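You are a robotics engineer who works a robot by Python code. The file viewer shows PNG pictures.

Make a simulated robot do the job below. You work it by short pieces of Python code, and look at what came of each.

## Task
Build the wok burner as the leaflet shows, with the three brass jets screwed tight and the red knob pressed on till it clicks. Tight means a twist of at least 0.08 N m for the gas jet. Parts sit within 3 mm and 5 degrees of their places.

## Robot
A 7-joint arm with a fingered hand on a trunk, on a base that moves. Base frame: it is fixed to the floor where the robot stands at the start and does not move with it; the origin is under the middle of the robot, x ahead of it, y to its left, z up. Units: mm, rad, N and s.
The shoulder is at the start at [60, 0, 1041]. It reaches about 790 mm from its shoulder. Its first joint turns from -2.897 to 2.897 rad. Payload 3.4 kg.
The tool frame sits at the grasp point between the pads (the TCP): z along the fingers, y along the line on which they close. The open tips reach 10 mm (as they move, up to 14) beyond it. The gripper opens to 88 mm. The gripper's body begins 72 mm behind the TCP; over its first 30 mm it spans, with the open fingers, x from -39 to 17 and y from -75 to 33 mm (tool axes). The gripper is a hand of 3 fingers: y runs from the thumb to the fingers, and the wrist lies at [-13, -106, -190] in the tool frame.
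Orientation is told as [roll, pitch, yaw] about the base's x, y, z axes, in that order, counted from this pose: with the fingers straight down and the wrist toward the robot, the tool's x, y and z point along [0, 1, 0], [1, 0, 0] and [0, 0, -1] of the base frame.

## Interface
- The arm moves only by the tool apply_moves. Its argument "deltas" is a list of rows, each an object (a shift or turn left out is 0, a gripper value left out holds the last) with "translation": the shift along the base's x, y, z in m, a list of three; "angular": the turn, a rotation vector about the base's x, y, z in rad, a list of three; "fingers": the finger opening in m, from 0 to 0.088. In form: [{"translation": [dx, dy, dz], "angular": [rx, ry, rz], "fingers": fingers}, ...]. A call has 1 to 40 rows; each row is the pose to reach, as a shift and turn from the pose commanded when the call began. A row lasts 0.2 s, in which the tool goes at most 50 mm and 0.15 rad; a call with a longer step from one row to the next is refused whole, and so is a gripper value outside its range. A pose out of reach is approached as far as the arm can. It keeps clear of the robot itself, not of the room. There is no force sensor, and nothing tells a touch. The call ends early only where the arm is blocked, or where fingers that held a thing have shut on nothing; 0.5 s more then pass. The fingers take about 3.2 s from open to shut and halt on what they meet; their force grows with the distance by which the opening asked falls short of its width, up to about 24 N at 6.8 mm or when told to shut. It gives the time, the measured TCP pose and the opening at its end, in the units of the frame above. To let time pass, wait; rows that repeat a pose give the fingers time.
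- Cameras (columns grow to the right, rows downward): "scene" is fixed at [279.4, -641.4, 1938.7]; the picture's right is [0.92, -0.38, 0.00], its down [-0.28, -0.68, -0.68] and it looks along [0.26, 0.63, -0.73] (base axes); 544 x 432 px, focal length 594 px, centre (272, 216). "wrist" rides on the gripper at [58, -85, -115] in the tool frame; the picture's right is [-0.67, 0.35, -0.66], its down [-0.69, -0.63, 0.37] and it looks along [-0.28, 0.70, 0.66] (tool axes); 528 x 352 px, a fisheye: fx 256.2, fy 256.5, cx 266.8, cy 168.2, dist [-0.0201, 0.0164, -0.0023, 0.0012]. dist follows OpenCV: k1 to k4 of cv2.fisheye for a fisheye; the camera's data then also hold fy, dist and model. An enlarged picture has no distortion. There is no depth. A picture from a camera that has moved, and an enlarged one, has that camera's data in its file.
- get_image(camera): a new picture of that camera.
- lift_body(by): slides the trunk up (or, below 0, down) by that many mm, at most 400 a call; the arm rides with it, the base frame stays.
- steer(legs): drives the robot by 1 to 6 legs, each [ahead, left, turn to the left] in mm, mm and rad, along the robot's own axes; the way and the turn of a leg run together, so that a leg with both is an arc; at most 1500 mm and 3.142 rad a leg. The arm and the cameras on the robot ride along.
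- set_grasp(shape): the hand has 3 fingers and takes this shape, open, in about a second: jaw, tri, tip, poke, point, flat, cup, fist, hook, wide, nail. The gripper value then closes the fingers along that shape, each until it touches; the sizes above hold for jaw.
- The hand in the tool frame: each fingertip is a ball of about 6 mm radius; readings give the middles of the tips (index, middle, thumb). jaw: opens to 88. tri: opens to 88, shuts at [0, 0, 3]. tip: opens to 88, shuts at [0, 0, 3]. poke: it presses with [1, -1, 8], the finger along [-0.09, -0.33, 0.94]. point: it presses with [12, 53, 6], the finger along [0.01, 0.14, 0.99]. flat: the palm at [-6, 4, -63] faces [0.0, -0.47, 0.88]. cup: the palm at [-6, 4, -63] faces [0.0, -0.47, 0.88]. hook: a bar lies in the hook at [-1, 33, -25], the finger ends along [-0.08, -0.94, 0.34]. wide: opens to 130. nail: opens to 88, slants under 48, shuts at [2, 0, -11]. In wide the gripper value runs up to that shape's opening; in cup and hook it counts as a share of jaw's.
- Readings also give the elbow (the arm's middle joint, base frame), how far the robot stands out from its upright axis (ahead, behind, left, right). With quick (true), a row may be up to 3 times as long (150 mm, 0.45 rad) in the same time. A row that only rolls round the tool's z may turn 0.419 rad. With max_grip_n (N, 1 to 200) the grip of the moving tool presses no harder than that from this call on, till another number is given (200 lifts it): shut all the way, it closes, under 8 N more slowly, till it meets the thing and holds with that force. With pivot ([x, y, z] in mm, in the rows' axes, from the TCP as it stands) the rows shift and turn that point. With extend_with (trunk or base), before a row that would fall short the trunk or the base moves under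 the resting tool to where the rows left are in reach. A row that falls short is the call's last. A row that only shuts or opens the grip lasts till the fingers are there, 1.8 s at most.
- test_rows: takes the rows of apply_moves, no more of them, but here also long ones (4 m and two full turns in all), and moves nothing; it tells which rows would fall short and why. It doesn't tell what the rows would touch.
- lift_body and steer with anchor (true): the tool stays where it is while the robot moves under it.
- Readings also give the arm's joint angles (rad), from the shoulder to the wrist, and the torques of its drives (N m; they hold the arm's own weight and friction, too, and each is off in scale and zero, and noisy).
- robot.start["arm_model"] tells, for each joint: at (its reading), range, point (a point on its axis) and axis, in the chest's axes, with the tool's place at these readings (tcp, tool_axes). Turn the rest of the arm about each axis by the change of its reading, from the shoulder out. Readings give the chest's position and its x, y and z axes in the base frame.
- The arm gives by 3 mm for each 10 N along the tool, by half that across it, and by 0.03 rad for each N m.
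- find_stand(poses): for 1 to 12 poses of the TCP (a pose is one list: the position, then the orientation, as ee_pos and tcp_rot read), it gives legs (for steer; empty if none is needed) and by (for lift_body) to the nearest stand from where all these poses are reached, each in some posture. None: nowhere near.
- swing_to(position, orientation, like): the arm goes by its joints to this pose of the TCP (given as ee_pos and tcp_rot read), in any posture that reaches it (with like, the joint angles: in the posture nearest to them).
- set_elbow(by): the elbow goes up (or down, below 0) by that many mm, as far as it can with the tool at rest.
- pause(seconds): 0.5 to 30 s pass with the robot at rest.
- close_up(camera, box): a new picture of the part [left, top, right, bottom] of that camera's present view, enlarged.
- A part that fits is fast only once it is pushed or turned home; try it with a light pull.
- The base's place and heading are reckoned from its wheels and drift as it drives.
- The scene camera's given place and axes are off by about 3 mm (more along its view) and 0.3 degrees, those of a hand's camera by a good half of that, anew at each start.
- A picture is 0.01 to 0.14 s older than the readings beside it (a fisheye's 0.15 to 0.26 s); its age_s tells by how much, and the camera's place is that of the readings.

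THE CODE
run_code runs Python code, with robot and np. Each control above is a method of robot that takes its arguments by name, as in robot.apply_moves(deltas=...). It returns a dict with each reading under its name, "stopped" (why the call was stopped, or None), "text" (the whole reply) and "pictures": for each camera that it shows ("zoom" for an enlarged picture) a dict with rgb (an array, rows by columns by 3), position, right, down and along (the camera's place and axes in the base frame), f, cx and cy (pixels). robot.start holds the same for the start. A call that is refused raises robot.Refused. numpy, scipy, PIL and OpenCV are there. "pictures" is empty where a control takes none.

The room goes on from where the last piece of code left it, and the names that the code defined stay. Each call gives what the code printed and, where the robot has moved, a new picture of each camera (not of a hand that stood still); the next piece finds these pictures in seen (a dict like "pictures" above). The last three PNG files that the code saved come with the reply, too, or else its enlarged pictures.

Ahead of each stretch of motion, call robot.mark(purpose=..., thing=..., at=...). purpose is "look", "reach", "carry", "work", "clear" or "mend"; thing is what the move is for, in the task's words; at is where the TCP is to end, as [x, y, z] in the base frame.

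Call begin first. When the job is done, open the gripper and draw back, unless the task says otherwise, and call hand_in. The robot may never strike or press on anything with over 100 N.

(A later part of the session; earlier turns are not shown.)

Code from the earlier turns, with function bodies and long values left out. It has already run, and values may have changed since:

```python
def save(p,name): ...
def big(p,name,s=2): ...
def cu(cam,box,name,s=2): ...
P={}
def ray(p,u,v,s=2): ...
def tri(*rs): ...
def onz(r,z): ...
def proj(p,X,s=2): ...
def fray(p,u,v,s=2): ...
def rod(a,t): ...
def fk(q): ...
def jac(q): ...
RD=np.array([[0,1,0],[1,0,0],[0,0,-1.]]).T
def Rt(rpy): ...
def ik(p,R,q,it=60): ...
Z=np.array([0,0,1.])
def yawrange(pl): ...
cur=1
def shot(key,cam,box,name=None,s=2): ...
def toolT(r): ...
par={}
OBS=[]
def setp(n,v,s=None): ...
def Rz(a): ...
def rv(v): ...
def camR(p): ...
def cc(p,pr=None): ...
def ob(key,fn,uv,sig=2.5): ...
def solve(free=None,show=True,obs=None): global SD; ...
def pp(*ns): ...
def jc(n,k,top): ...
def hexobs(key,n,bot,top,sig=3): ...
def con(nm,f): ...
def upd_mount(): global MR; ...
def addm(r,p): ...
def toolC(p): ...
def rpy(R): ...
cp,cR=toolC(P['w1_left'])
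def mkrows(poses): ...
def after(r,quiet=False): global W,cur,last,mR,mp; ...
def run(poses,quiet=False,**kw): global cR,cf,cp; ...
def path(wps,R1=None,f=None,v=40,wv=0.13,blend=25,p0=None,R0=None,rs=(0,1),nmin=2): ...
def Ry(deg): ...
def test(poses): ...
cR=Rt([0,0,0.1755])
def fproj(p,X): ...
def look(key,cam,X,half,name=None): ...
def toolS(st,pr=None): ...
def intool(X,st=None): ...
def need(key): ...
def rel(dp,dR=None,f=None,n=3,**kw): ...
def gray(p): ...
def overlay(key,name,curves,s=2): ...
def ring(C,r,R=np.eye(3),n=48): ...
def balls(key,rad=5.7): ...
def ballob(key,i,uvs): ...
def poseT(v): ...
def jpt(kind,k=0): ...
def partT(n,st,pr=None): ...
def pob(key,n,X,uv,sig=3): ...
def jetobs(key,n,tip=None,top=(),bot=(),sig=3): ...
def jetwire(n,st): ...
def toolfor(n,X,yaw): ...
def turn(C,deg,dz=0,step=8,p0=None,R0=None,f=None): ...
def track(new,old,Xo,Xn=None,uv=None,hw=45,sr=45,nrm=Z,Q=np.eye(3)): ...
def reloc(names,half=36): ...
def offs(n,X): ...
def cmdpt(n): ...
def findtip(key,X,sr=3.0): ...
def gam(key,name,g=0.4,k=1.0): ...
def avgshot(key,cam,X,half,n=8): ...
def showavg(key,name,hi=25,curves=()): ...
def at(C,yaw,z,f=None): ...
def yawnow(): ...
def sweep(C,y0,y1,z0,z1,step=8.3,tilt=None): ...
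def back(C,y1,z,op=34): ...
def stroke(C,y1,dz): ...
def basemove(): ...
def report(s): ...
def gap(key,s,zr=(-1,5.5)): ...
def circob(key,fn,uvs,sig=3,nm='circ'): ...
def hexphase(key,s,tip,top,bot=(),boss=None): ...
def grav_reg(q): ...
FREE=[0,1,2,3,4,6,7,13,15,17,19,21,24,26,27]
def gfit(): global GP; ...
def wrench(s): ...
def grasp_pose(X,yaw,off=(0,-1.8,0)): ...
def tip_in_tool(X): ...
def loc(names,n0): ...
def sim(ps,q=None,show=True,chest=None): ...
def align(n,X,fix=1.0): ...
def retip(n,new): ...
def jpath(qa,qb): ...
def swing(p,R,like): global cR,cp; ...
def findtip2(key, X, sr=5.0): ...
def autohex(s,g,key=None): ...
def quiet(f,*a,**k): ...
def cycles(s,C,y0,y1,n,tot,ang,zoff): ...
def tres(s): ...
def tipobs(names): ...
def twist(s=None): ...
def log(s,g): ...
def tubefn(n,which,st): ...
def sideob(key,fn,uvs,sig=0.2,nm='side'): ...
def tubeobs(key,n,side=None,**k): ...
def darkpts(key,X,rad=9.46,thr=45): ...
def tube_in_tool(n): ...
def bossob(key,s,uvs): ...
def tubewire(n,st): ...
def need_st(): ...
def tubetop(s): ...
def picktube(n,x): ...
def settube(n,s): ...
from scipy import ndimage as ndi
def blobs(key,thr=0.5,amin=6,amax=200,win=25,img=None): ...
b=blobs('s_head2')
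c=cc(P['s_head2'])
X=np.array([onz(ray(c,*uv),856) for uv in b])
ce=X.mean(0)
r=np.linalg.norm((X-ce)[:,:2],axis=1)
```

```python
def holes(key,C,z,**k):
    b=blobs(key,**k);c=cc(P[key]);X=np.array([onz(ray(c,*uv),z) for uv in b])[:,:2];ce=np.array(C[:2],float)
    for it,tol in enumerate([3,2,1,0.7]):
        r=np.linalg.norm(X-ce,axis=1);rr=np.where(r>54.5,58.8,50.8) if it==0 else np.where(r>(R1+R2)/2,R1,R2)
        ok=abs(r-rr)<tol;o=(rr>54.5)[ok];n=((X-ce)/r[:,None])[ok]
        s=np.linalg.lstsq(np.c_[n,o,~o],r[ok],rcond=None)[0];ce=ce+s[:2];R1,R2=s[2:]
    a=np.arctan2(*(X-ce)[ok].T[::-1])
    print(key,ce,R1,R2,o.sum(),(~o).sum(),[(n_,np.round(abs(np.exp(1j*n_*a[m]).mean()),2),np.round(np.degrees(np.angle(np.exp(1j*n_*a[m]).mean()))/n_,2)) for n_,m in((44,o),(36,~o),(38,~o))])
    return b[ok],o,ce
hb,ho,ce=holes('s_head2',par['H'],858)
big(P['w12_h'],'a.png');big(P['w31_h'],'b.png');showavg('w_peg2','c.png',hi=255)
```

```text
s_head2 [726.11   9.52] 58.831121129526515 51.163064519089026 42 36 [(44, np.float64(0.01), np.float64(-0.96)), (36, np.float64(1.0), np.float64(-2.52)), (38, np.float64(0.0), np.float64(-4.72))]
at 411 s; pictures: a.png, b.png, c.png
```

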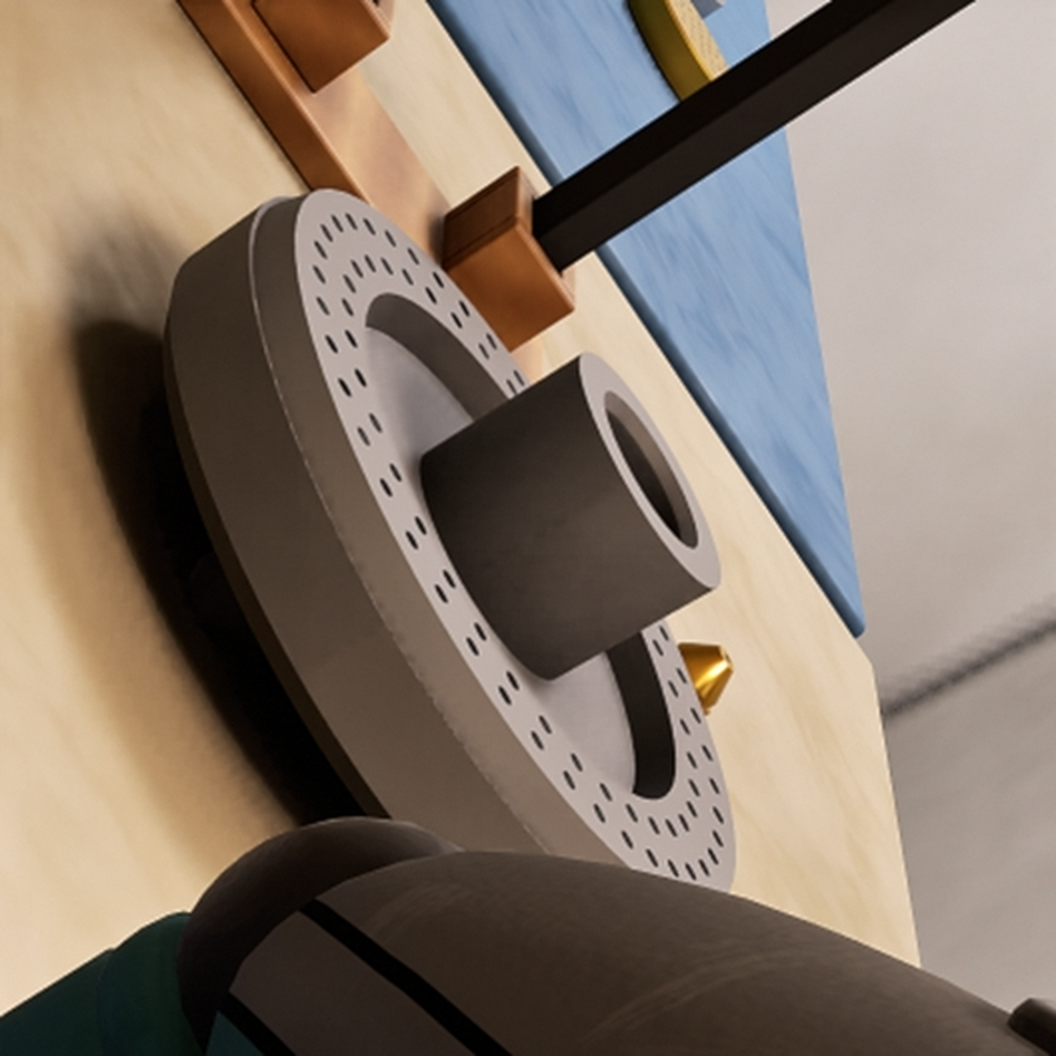

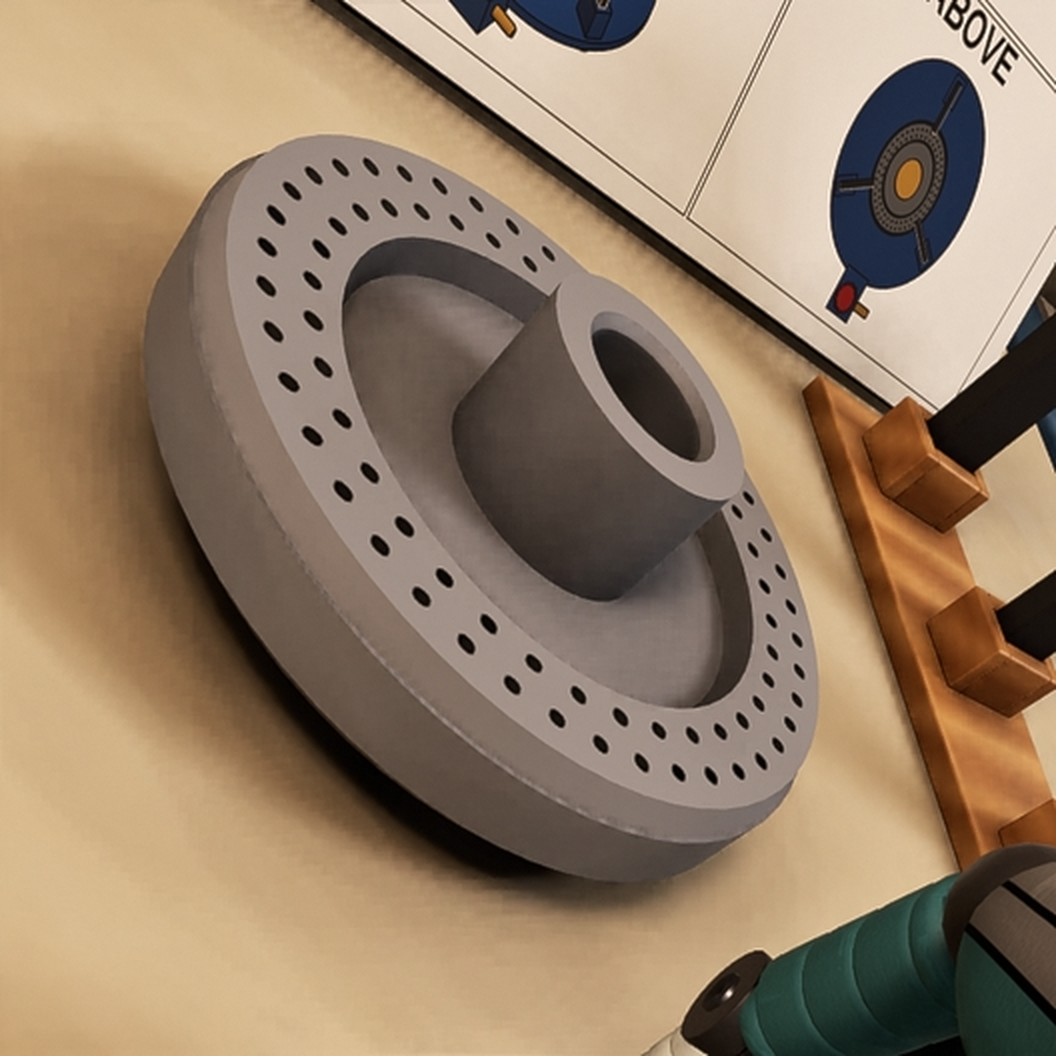

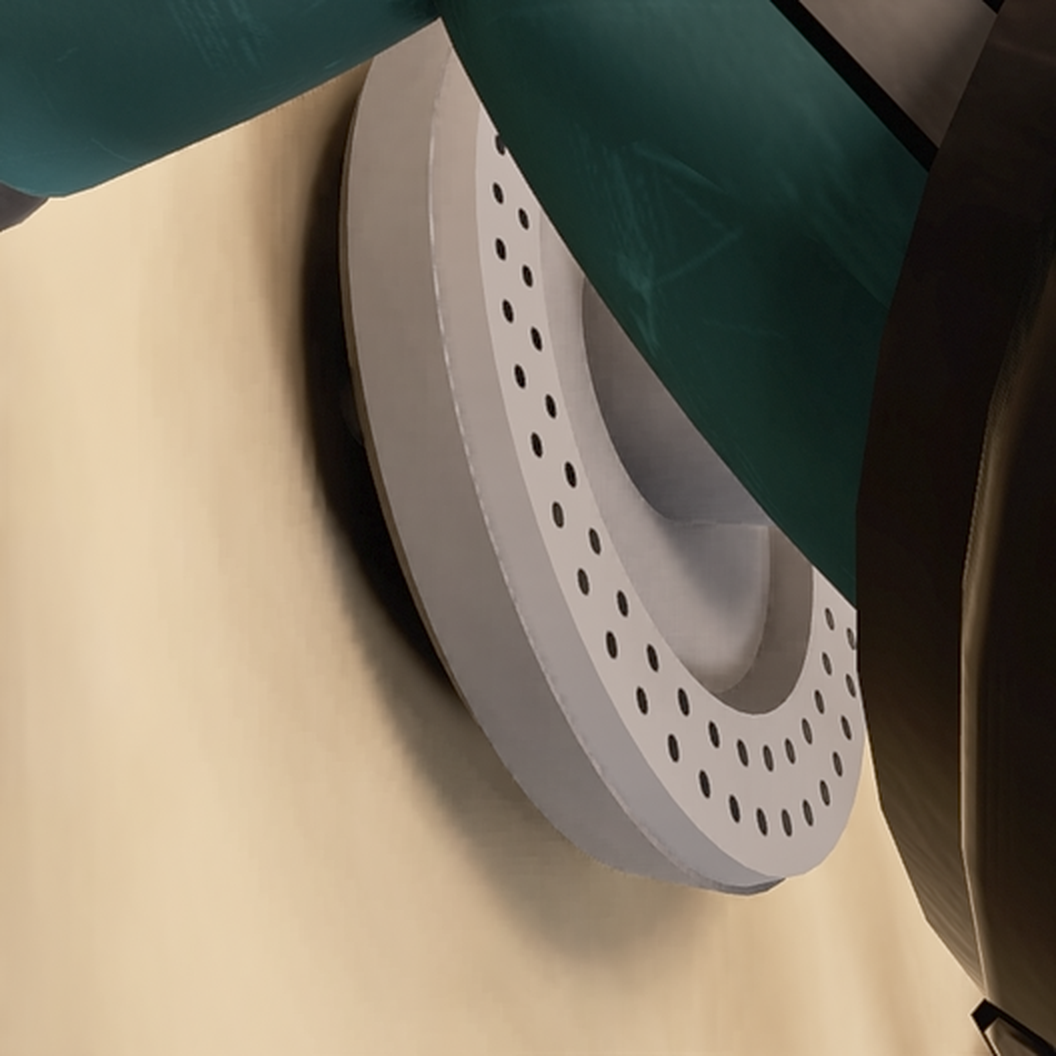

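```python
c=cc(P['s_head2']);X=np.array([onz(ray(c,*uv),858) for uv in hb])[:,:2]-ce;a=np.arctan2(X[:,1],X[:,0])
ao=np.angle(np.exp(42j*a[ho]).mean())/42;ai=np.angle(np.exp(36j*a[~ho]).mean())/36;print(np.degrees([ao,ai]))
setp('head',[726.9,11.2,876.4,0,0,0],[20,20,20,0.002,0.002,1e-4])
setp('hd',[20.5,13,12,-17,58.8,51.1,64.5,45.5],5)
setp('hph',[ao,ai],0.05)
def holeX(n,st,pr):
    t,R=partT(n,st,pr);d=pr['hd'];ph=pr['hph']
    a=np.r_[ph[0]+np.arange(42)*2*np.pi/42,ph[1]+np.arange(36)*2*np.pi/36];r=np.r_[np.full(42,d[4]),np.full(36,d[5])]
    return t+np.c_[r*np.cos(a),r*np.sin(a),np.full(78,d[3])]@R.T
def holeobs(key,n,tol=10,sig=2.5,**k):
    need(key);st=P[key]['st'];b=blobs(key,**k);uv=proj(cc(P[key]),holeX(n,st,par))
    D=np.linalg.norm(uv[:,None]-b[None],axis=2);j=D.argmin(1);i=np.nonzero((D.min(1)<tol)&(D.argmin(0)[j]==np.arange(78)))[0];bb=b[j[i]]
    print(key,len(b),'matched',len(i),'mean',(bb-uv[i]).mean(0),'sd',(bb-uv[i]).std(0))
    OBS.append((key,'holes',lambda pr,c:((proj(c,holeX(n,st,pr)[i])-bb)/sig).ravel()))
def headfn(n,w,st):
    def f(pr):
        t,R=partT(n,st,pr);d=pr['hd']
        z,r={'hub':(0,d[0]),'cham':(0,d[1]),'bore':(d[2]-d[1],d[2]),'ro':(d[3],d[6]),'ri':(d[3],d[7])}[w]
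        return t+R[:,2]*z,R,r
    return f
def headobs(key,n,side=None,**k):
    st=P[key]['st']
    for w,uvs in k.items(): circob(key,headfn(n,w,st),uvs,2.5,n+w)
    if side: sideob(key,headfn(n,'hub',st),side,0.3,n+'side')
n0=len(OBS)
headobs('s_head2','head',hub=[(428,378),(553,280),(679,382),(553,482),(463,449),(642,451)],cham=[(471,380),(553,315),(636,382)],ro=[(163,440),(530,152),(923,470),(560,775)],ri=[(275,440),(535,237),(812,470),(550,677)])
headobs('w12_h','head',hub=[(584,353),(590,420),(635,518),(708,589),(720,570),(690,480),(640,400)],cham=[(607,391),(693,547)],ro=[(325,189),(296,250),(340,410),(450,640),(560,790),(735,850)],ri=[(385,293),(655,799)],side=[(500,403),(640,630)])
headobs('w31_h','head',hub=[(585,274),(556,315),(600,420),(715,500),(744,460),(700,355)],cham=[(607,312),(592,335),(697,461),(714,435)],ro=[(320,135),(225,270),(290,480),(480,715),(710,809),(818,680)],ri=[(410,237),(343,320),(480,590),(685,708),(752,630)],side=[(505,345),(670,550)])
headobs('w_peg2','head',ro=[(477,180),(500,420),(590,710),(785,878)],ri=[(755,714),(600,500),(543,270)])
loc(['head','hd'],n0);print(par['head'],par['hd'])
for k in ('s_head2','w12_h','w31_h','w_peg2'): holeobs(k,'head',amin=3,thr=0.6)
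loc(['head','hd','hph','n12','n31','n116'],n0);print(par['head'],par['hd'],np.degrees(par['hph']),[par[k] for k in ('n12','n31','n116')])
```

```text
[ 1.77 -2.52]
rms 1.66 bad [('w31_h', 'headro', 2.7), ('w_peg2', 'headro', 4.3)]
[726.95  11.2  876.4   -0.    -0.     0.  ] [ 21.07  13.79  12.   -20.97  58.8   51.1   65.05  45.7 ]
s_head2 128 matched 78 mean [1.25 0.26] sd [0.75 0.66]
w12_h 184 matched 67 mean [2.19 0.55] sd [0.57 0.43]
w31_h 256 matched 66 mean [ 3.04 -1.58] sd [0.63 0.68]
w_peg2 94 matched 38 mean [ 2.65 -1.87] sd [1.1  0.85]
rms 0.65 bad [('w31_h', 'headro', 3.4), ('w_peg2', 'headro', 5.0)]
[727.12  10.98 876.21   0.    -0.    -0.  ] [ 21.1   13.84  12.   -20.64  58.93  51.26  65.24  45.89] [ 1.74 -2.55] [array([-0.15,  0.13,  0.07, -0.  ,  0.  ,  0.  ]), array([-0.49, -0.69, -0.6 ,  0.  ,  0.  , -0.  ]), array([-0.48, -0.02, -0.16, -0.  , -0.  , -0.  ])]
at 411 s; pictures: none, as the robot has not moved
```

```python
CEN=(par['A']+par['B']+par['C'])/3
print(CEN,[(np.linalg.norm((par[s]-CEN)[:2]).round(2),np.degrees(np.arctan2(*(par[s]-CEN)[1::-1])).round(2)) for s in 'ABC'])
setp('peg',[np.radians(52),9,42],[0.5,3,0.2])
def pegfn(n,k,st):
    def f(pr):
        t,R=partT(n,st,pr);a,r,Rr=pr['peg'];a=a+k*2*np.pi/3
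        return t+R@[Rr*np.cos(a),Rr*np.sin(a),-56.6],R,r
    return f
n0=len(OBS)
sideob('w12_peg',pegfn('head',0,12),[(508,487),(572,626)],0.3)
loc(['peg'],n0);print(np.degrees(par['peg'][0]),par['peg'][1:])
for key,nm in(('w12_peg','a.png'),('w_peg2','b.png')):
    cv=[]
    for k in range(2):
        C,R,r=pegfn('head',k,12)(par);cv+=[ring(C,r-2),ring(C+[0,0,2],r)]
    if key=='w_peg2': showavg(key,nm,30,cv)
    else: overlay(key,nm,cv)
print([round(float(np.degrees(par['hph'][0])+k*360/42),1) for k in range(14)],[round(float(np.degrees(par['hph'][1])+k*10),1) for k in range(12)])
```

```text
[813.47 423.87 859.46] [(np.float64(41.99), np.float64(71.26)), (np.float64(41.93), np.float64(-168.61)), (np.float64(41.87), np.float64(-48.74))]
rms 0.0 bad []
57.47077568993269 [ 8.88 42.  ]
[1.7, 10.3, 18.9, 27.5, 36.0, 44.6, 53.2, 61.7, 70.3, 78.9, 87.5, 96.0, 104.6, 113.2] [-2.6, 7.4, 17.4, 27.4, 37.4, 47.4, 57.4, 67.4, 77.4, 87.4, 97.4, 107.4]
at 411 s; pictures: a.png, b.png
```

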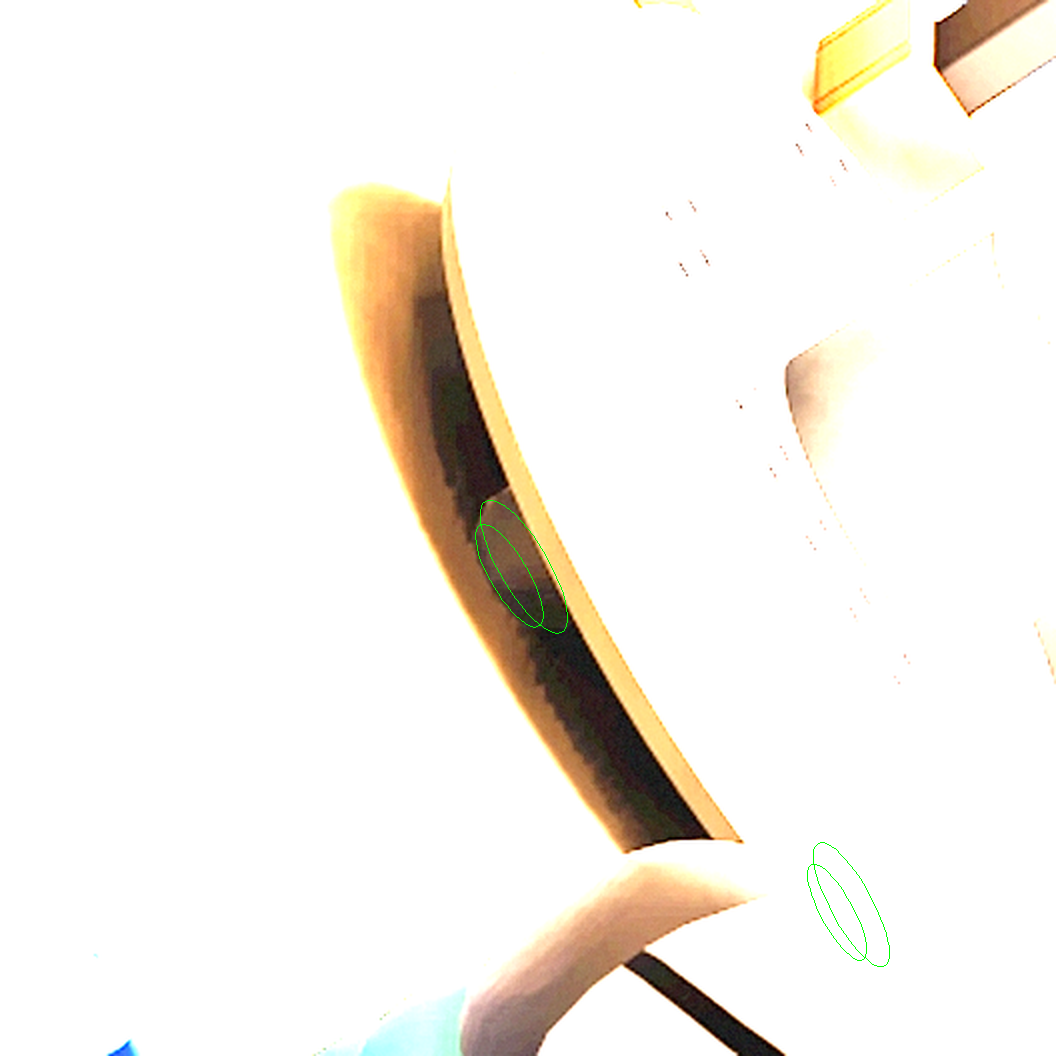

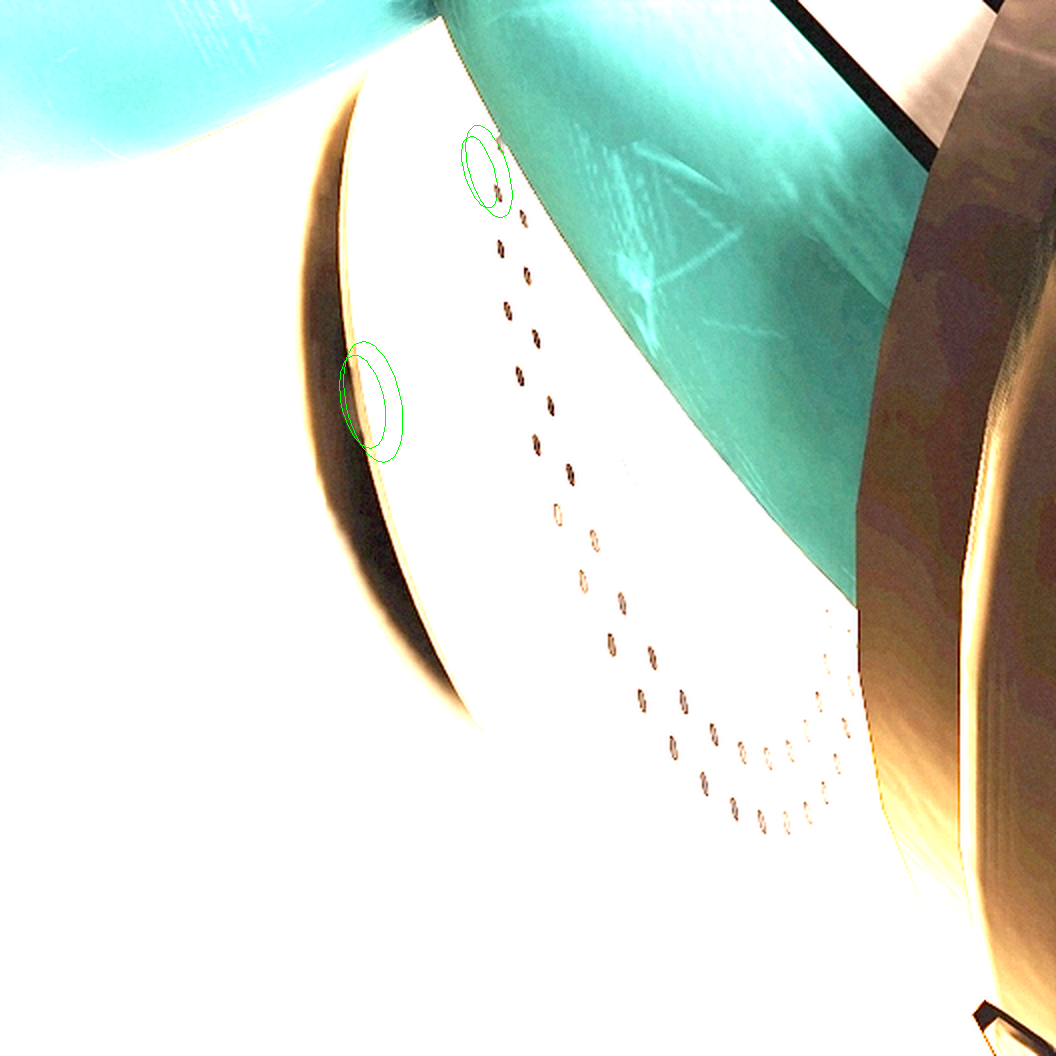

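```python
robot.mark(purpose="clear",thing="third steel tube",at=[float(x) for x in cp+[0,0,50]])
p1=cp+[0,0,0.8]
r=run([(p1,cR,42)]*2+path([p1+[0,0,48]],p0=p1,f=42,nmin=4))
print('tubes',[tubetop(s) for s in 'ABC'])
look('s%d'%cur,'scene',mp-[0,0,5],45,'a.png')
g,Rg=grasp_pose(par['head'][:3]+[0,0,-12],-10)
robot.mark(purpose="reach",thing="burner head",at=[float(x) for x in g])
ps=path([cp+[-4,-25,14],g+[3,25,80],g+[0,0,38]],Rg,f=58,v=45,blend=40,rs=(0.05,0.9))
r=run(ps);FREE.append(cur)
look('s%d'%cur,'scene',par['head'][:3]+[0,0,0],45,'b.png')
look('w%d'%cur,'wrist',par['head'][:3]+[0,0,-10],120,'c.png')
```

```text
st 120 t 413.9 stopped None | tcp [771.84 417.55 934.  ] rpy [-0.69 -0.26 11.91] | err [-0.37 -0.13  0.74] [-0.09  0.13 -0.09] w 41.7
   tips [[4.2, 27.3, 3.0], [-9.7, 26.2, 2.8], [-0.4, -28.0, 2.4]] q [-0.302, 0.44, -0.176, 1.707, -0.04, 0.358, 0.161] tq [-0.4, -10.39, -0.67, -4.84, -0.07, -0.41, 0.04] trunk [-514.0, 76.0]
   EXTRA ["joints allow a turn about the tool's z of: [1.745, -1.745]"]
tubes [array([2.76, 1.1 ]), array([-0.02, -0.18]), array([-0.07, -0.37])]
st 121 t 417.2 stopped None | tcp [726.72  12.28 902.51] rpy [  0.1   -0.08 -10.16] | err [-0.31 -0.17  0.31] [ 0.08 -0.09 -0.16] w 56.7
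   tips [[5.0, 33.7, 3.0], [-9.4, 34.8, 3.1], [-1.0, -35.4, 1.7]] q [0.819, 0.476, 0.072, 1.756, 0.62, 0.374, -0.93] tq [-0.72, -10.5, 0.34, -4.17, 0.1, -0.34, 0.07] trunk [-514.0, 76.0]
   EXTRA ["joints allow a turn about the tool's z of: [2.443, -1.571]"]
at 417 s; pictures: scene, wrist, a.png, b.png, c.png
```

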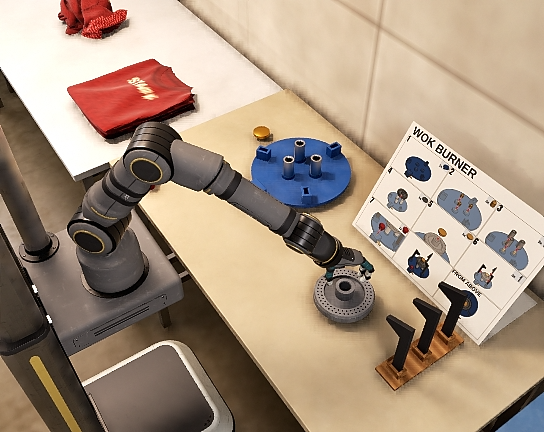

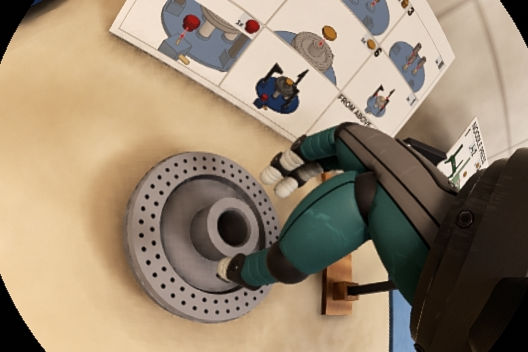

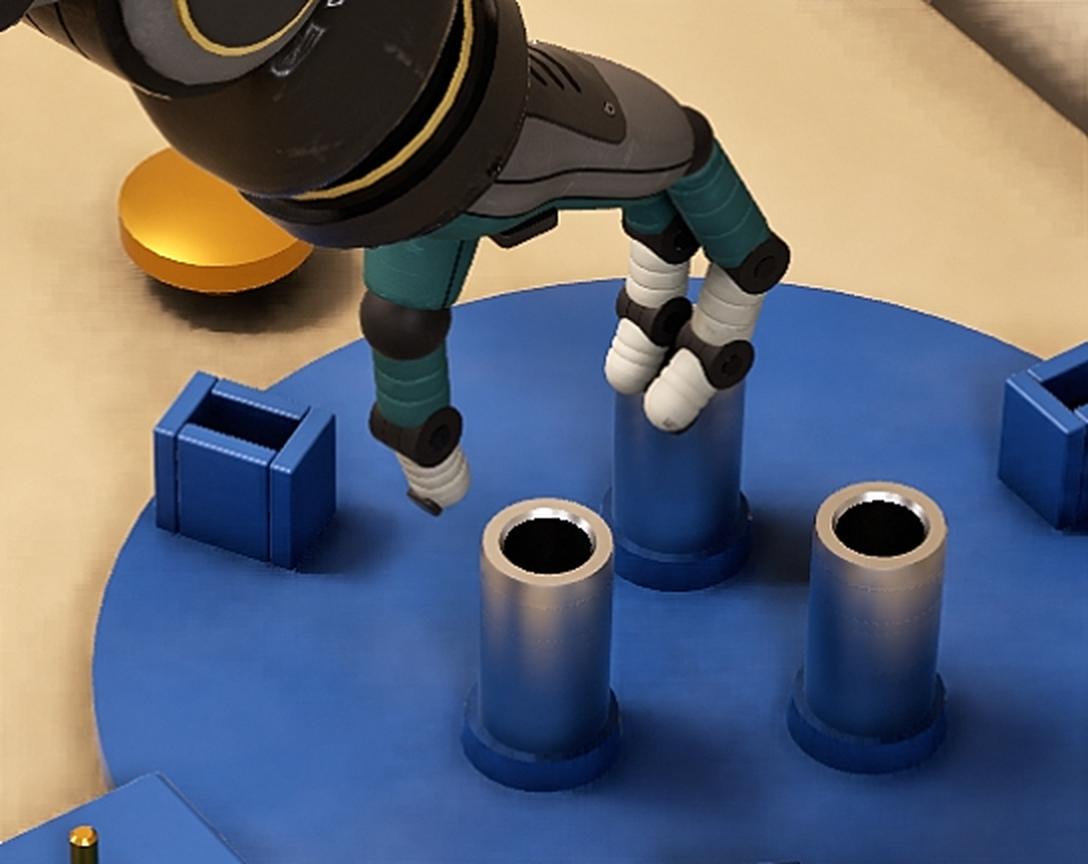

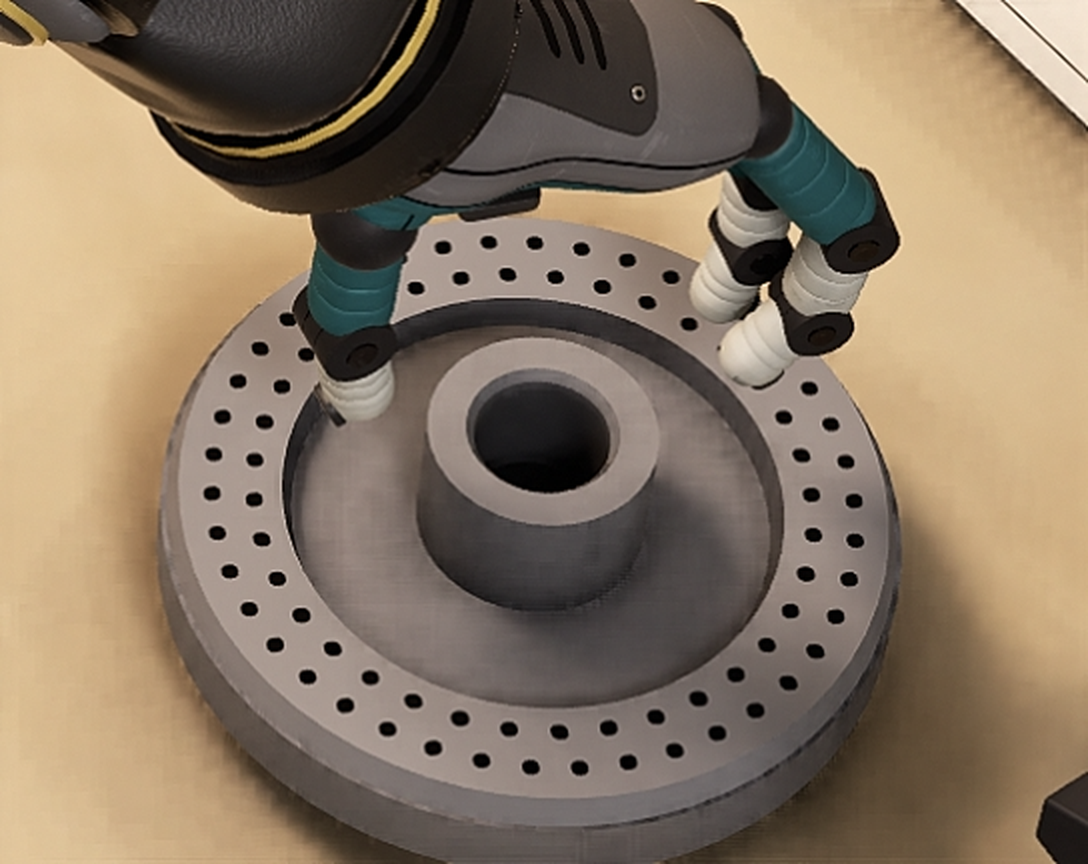

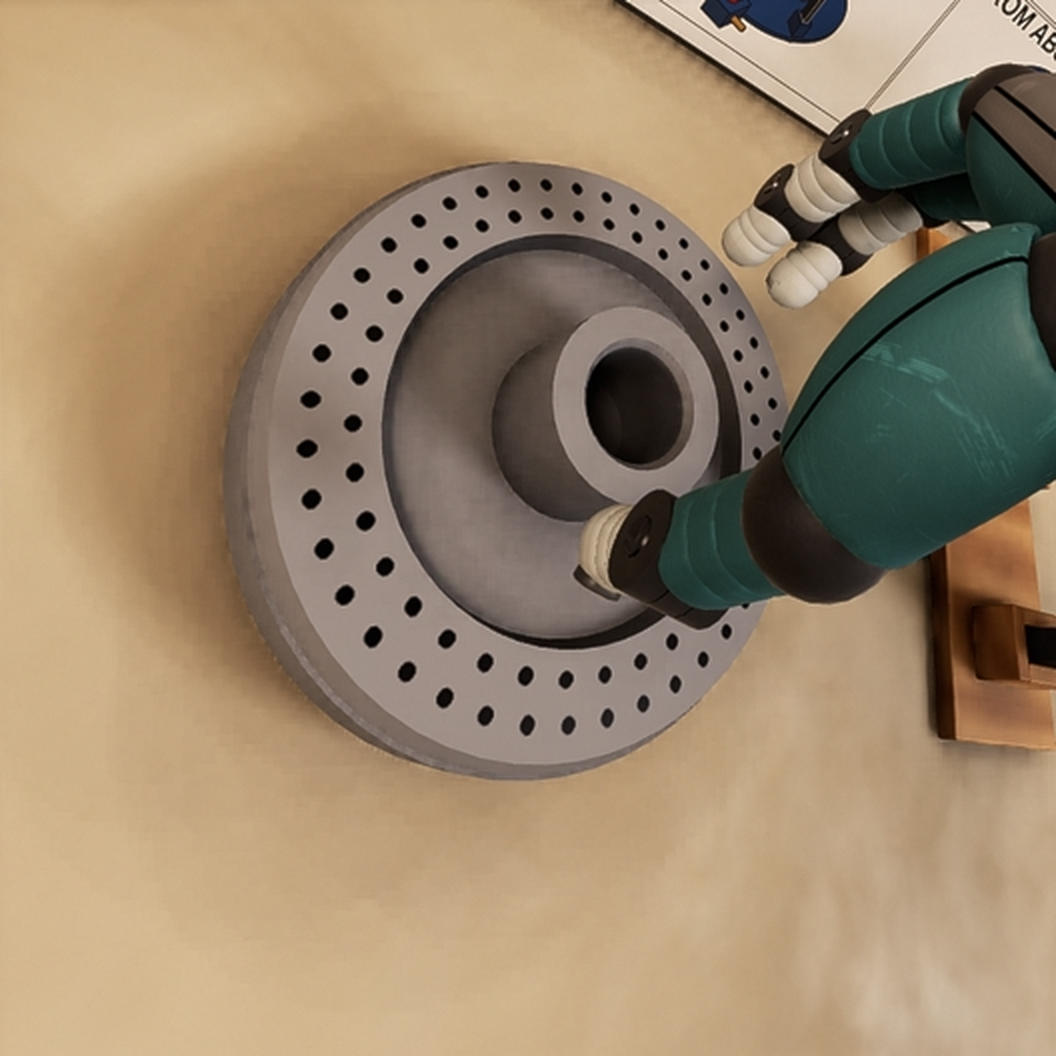

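```python
print('tubes',[tubetop(s) for s in 'ABC'])
n0=len(OBS)
holeobs('w121','head',tol=14,amin=5,thr=0.55)
headobs('w121','head',hub=[(553,395),(628,307),(718,415),(580,470)],cham=[(585,398),(634,338),(693,410),(645,469)])
loc(['n121'],n0);print(par['n121'])
print(intool(par['head'][:3]))
# recess floor height
c=cc(P['s121']);H0=par['head'][:3]
for z in (846,848,850): print(z,[np.linalg.norm((onz(ray(c,*uv),z)-H0)[:2]).round(1) for uv in [(540,611),(440,572),(520,326)]])
look('s_base2','scene',CEN+[0,0,15],62,'a.png')
```

```text
tubes [array([-0.17, -0.03]), array([-0.02, -0.17]), array([-0.08, -0.35])]
w121 104 matched 71 mean [ 4.31 -1.25] sd [1.86 0.89]
rms 0.53 bad []
[-0.44  0.52 -0.45  0.    0.    0.  ]
[-1.78  1.18 25.77]
846 [np.float64(18.5), np.float64(19.6), np.float64(46.5)]
848 [np.float64(19.8), np.float64(20.6), np.float64(45.0)]
850 [np.float64(21.2), np.float64(21.6), np.float64(43.4)]
at 417 s; pictures: a.png
```

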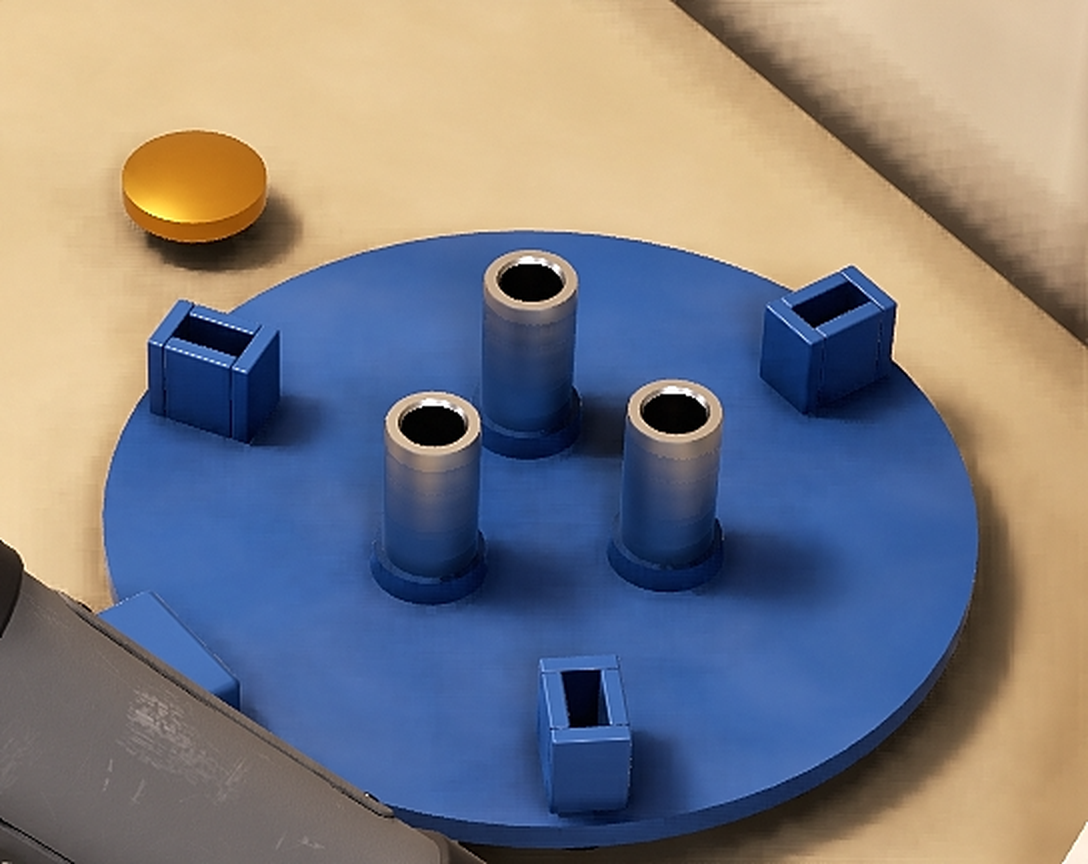

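```python
TGH=np.array([-1.6,-0.7,-11.5])
d=toolS(cur)[1]@(intool(par['head'][:3])-TGH)
r=run(path([cp+d*[1,1,0.35],cp+d],nmin=5,blend=6));FREE.append(cur)
k='w%d'%cur;look(k,'wrist',par['head'][:3]+[0,0,-15],130)
n0=len(OBS);holeobs(k,'head',tol=14,amin=5,thr=0.55);loc(['n%d'%cur],n0);x=intool(par['head'][:3]);print(x)
assert abs(x-TGH).max()<2.2
r=run([(cp,cR,0)],max_grip_n=20)
gfit();wrench(cur)
look('s%d'%cur,'scene',par['head'][:3]+[0,0,-10],40,'b.png')
look('w%d'%cur,'wrist',par['head'][:3]+[0,0,-15],130,'c.png')
```

```text
st 122 t 418.7 stopped None | tcp [729.08  12.53 864.8 ] rpy [  0.15  -0.03 -10.06] | err [ 0.19  0.51 -0.14] [ 0.14 -0.06 -0.06] w 56.7
   tips [[5.0, 33.7, 3.0], [-9.4, 34.8, 3.1], [-1.0, -35.4, 1.7]] q [0.876, 0.564, 0.147, 1.763, 0.67, 0.281, -1.021] tq [0.07, -10.14, 0.74, -3.99, 0.16, -0.31, -0.01] trunk [-514.0, 76.0]
   EXTRA ["joints allow a turn about the tool's z of: [2.443, -1.571]"]
w122 121 matched 58 mean [1.08 4.5 ] sd [2.11 2.74]
rms 0.16 bad []
[-3.2  -1.29 -9.55]
st 123 t 420.8 stopped None | tcp [729.08  12.88 864.93] rpy [  0.15  -0.06 -10.02] | err [ 0.2   0.86 -0.  ] [ 0.14 -0.08 -0.02] w 31.5
   tips [[4.3, 19.5, 3.1], [-8.6, 22.0, 2.9], [0.1, -24.4, 3.3]] q [0.876, 0.564, 0.148, 1.765, 0.672, 0.281, -1.021] tq [0.27, -10.3, 0.02, -4.36, 0.03, -0.42, -0.01] trunk [-514.0, 76.0]
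   EXTRA ["joints allow a turn about the tool's z of: [2.443, -1.571]"]
res [0.235, 0.379, 0.149, 0.178, 0.044, 0.079, 0.03]
st 123 hand applies F [ 0.1 -1.2 -0.4] M [0.007, 0.004, -0.002] +- [1.08 0.57 1.14 0.08]
at 421 s; pictures: scene, wrist, b.png, c.png
```

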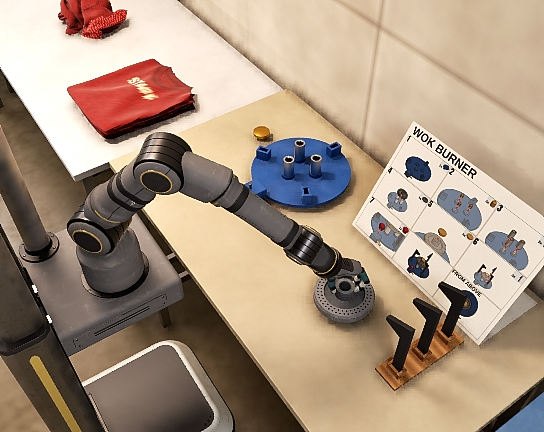

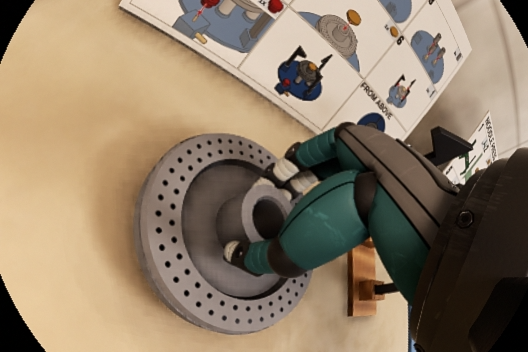

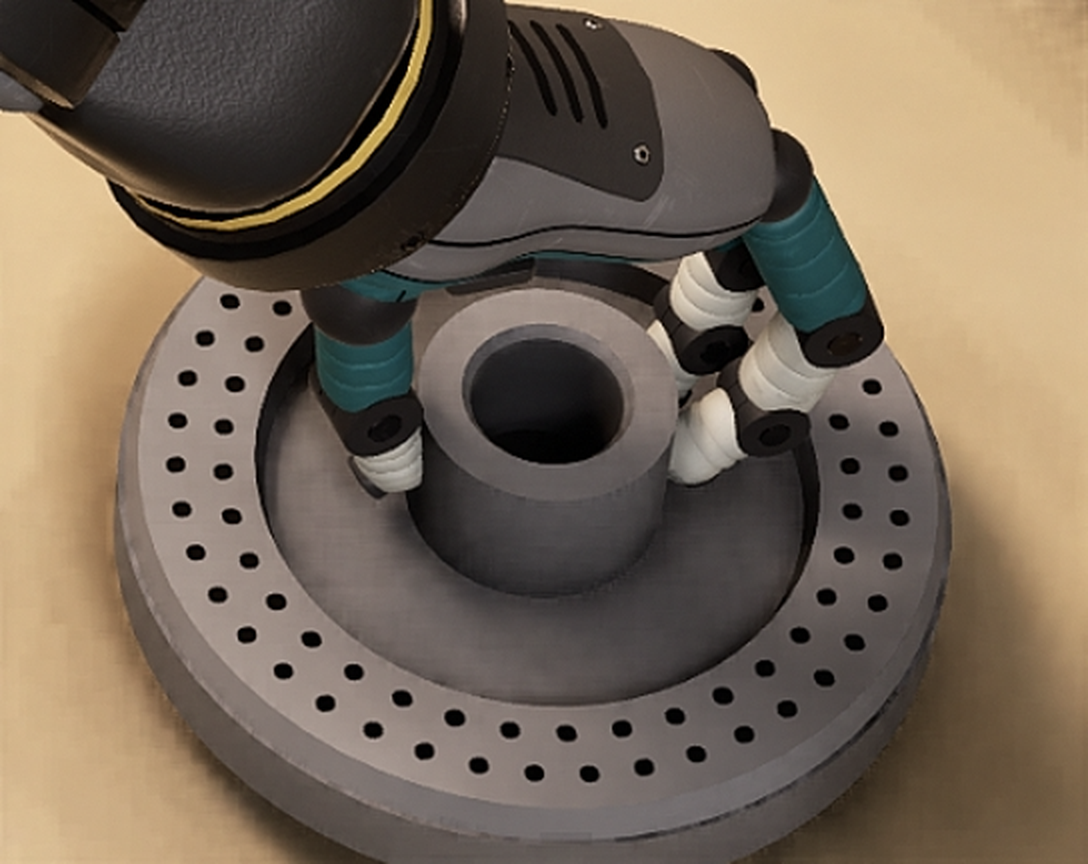

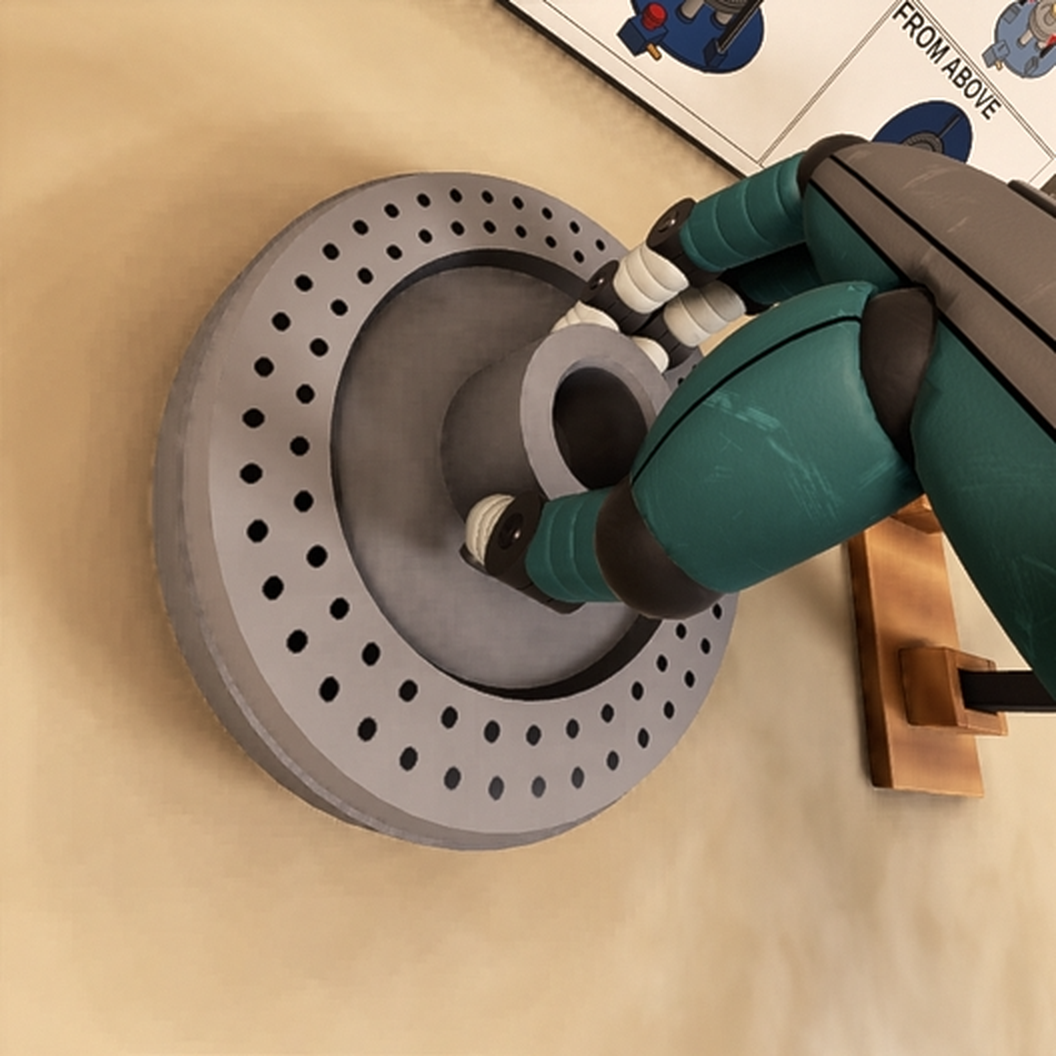

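```python
def held_from(n,t,R,st=None):
    tt,RR=toolS(st or cur);RR=RR@RD.T;x=RR.T@(t-tt);Q=RR.T@R
    w=np.cross(Z,Q[:,2]);a=rv(w).T@Q
    setp(n,np.r_[x,w[:2],np.arctan2(a[1,0],a[0,0])],[5,5,5,0.09,0.09,0.09])
def headfit(n,scene=True,tol=16):
    need_st();t,R=partT(n,cur);k='w%d'%cur;look(k,'wrist',t+[0,0,-15],130,'c.png')
    for tl in (tol,5):
        n0=len(OBS);holeobs(k,n,tol=tl,amin=5,thr=0.55);loc([n],n0)
        if tl!=5: del OBS[n0:]
    print(n,par[n][:3],np.degrees(par[n][3:]))
    return n0
need_st();par['n123'][:]=par['n122']
held_from('h_h',*partT('head',cur));print(par['h_h'][:3],np.degrees(par['h_h'][3:]))
headfit('h_h')
HT=np.array([CEN[0],CEN[1],899.5+46.6])
robot.mark(purpose="carry",thing="burner head",at=[float(x) for x in HT-[0,0,10]])
r=run(path([cp+[0,0,30]],nmin=5));wrench(cur)
setp('h_h2',par['h_h'],[5,5,5,0.09,0.09,0.09]);headfit('h_h2')
look('s%d'%cur,'scene',mp+[0,0,-10],45,'b.png')
```

```text
[-1.24 -3.54  9.42] [-0.14  0.03 10.01]
w123 117 matched 59 mean [ 4.37 -2.37] sd [2.51 1.95]
rms 0.77 bad []
w123 117 matched 57 mean [ 0.19 -0.17] sd [0.46 0.53]
rms 0.14 bad []
h_h [-1.05 -3.49 11.07] [-0.08 -0.06 10.12]
st 124 t 422.8 stopped None | tcp [730.82  12.82 894.06] rpy [  0.13   0.   -10.12] | err [ 1.93  0.8  -0.87] [ 0.13 -0.02 -0.12] w 29.3
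   tips [[5.6, 20.0, 3.0], [-9.2, 22.1, 4.3], [0.1, -24.4, 3.3]] q [0.822, 0.499, 0.082, 1.749, 0.623, 0.356, -0.937] tq [0.1, -16.14, 1.07, -7.71, 0.55, -0.91, 0.06] trunk [-514.0, 76.0]
   EXTRA ["joints allow a turn about the tool's z of: [2.443, -1.571]"]
st 124 hand applies F [-0.7  0.5 10.6] M [-0.043, -0.036, 0.014] +- [1.04 0.58 1.04 0.08]
w124 118 matched 50 mean [-1.15 -2.91] sd [5.85 3.65]
rms 1.3 bad []
w124 118 matched 57 mean [-0.76  0.2 ] sd [1.29 0.89]
rms 0.24 bad []
h_h2 [-0.5  -4.7   8.88] [4.22 0.97 9.98]
at 423 s; pictures: scene, wrist, c.png, b.png
```

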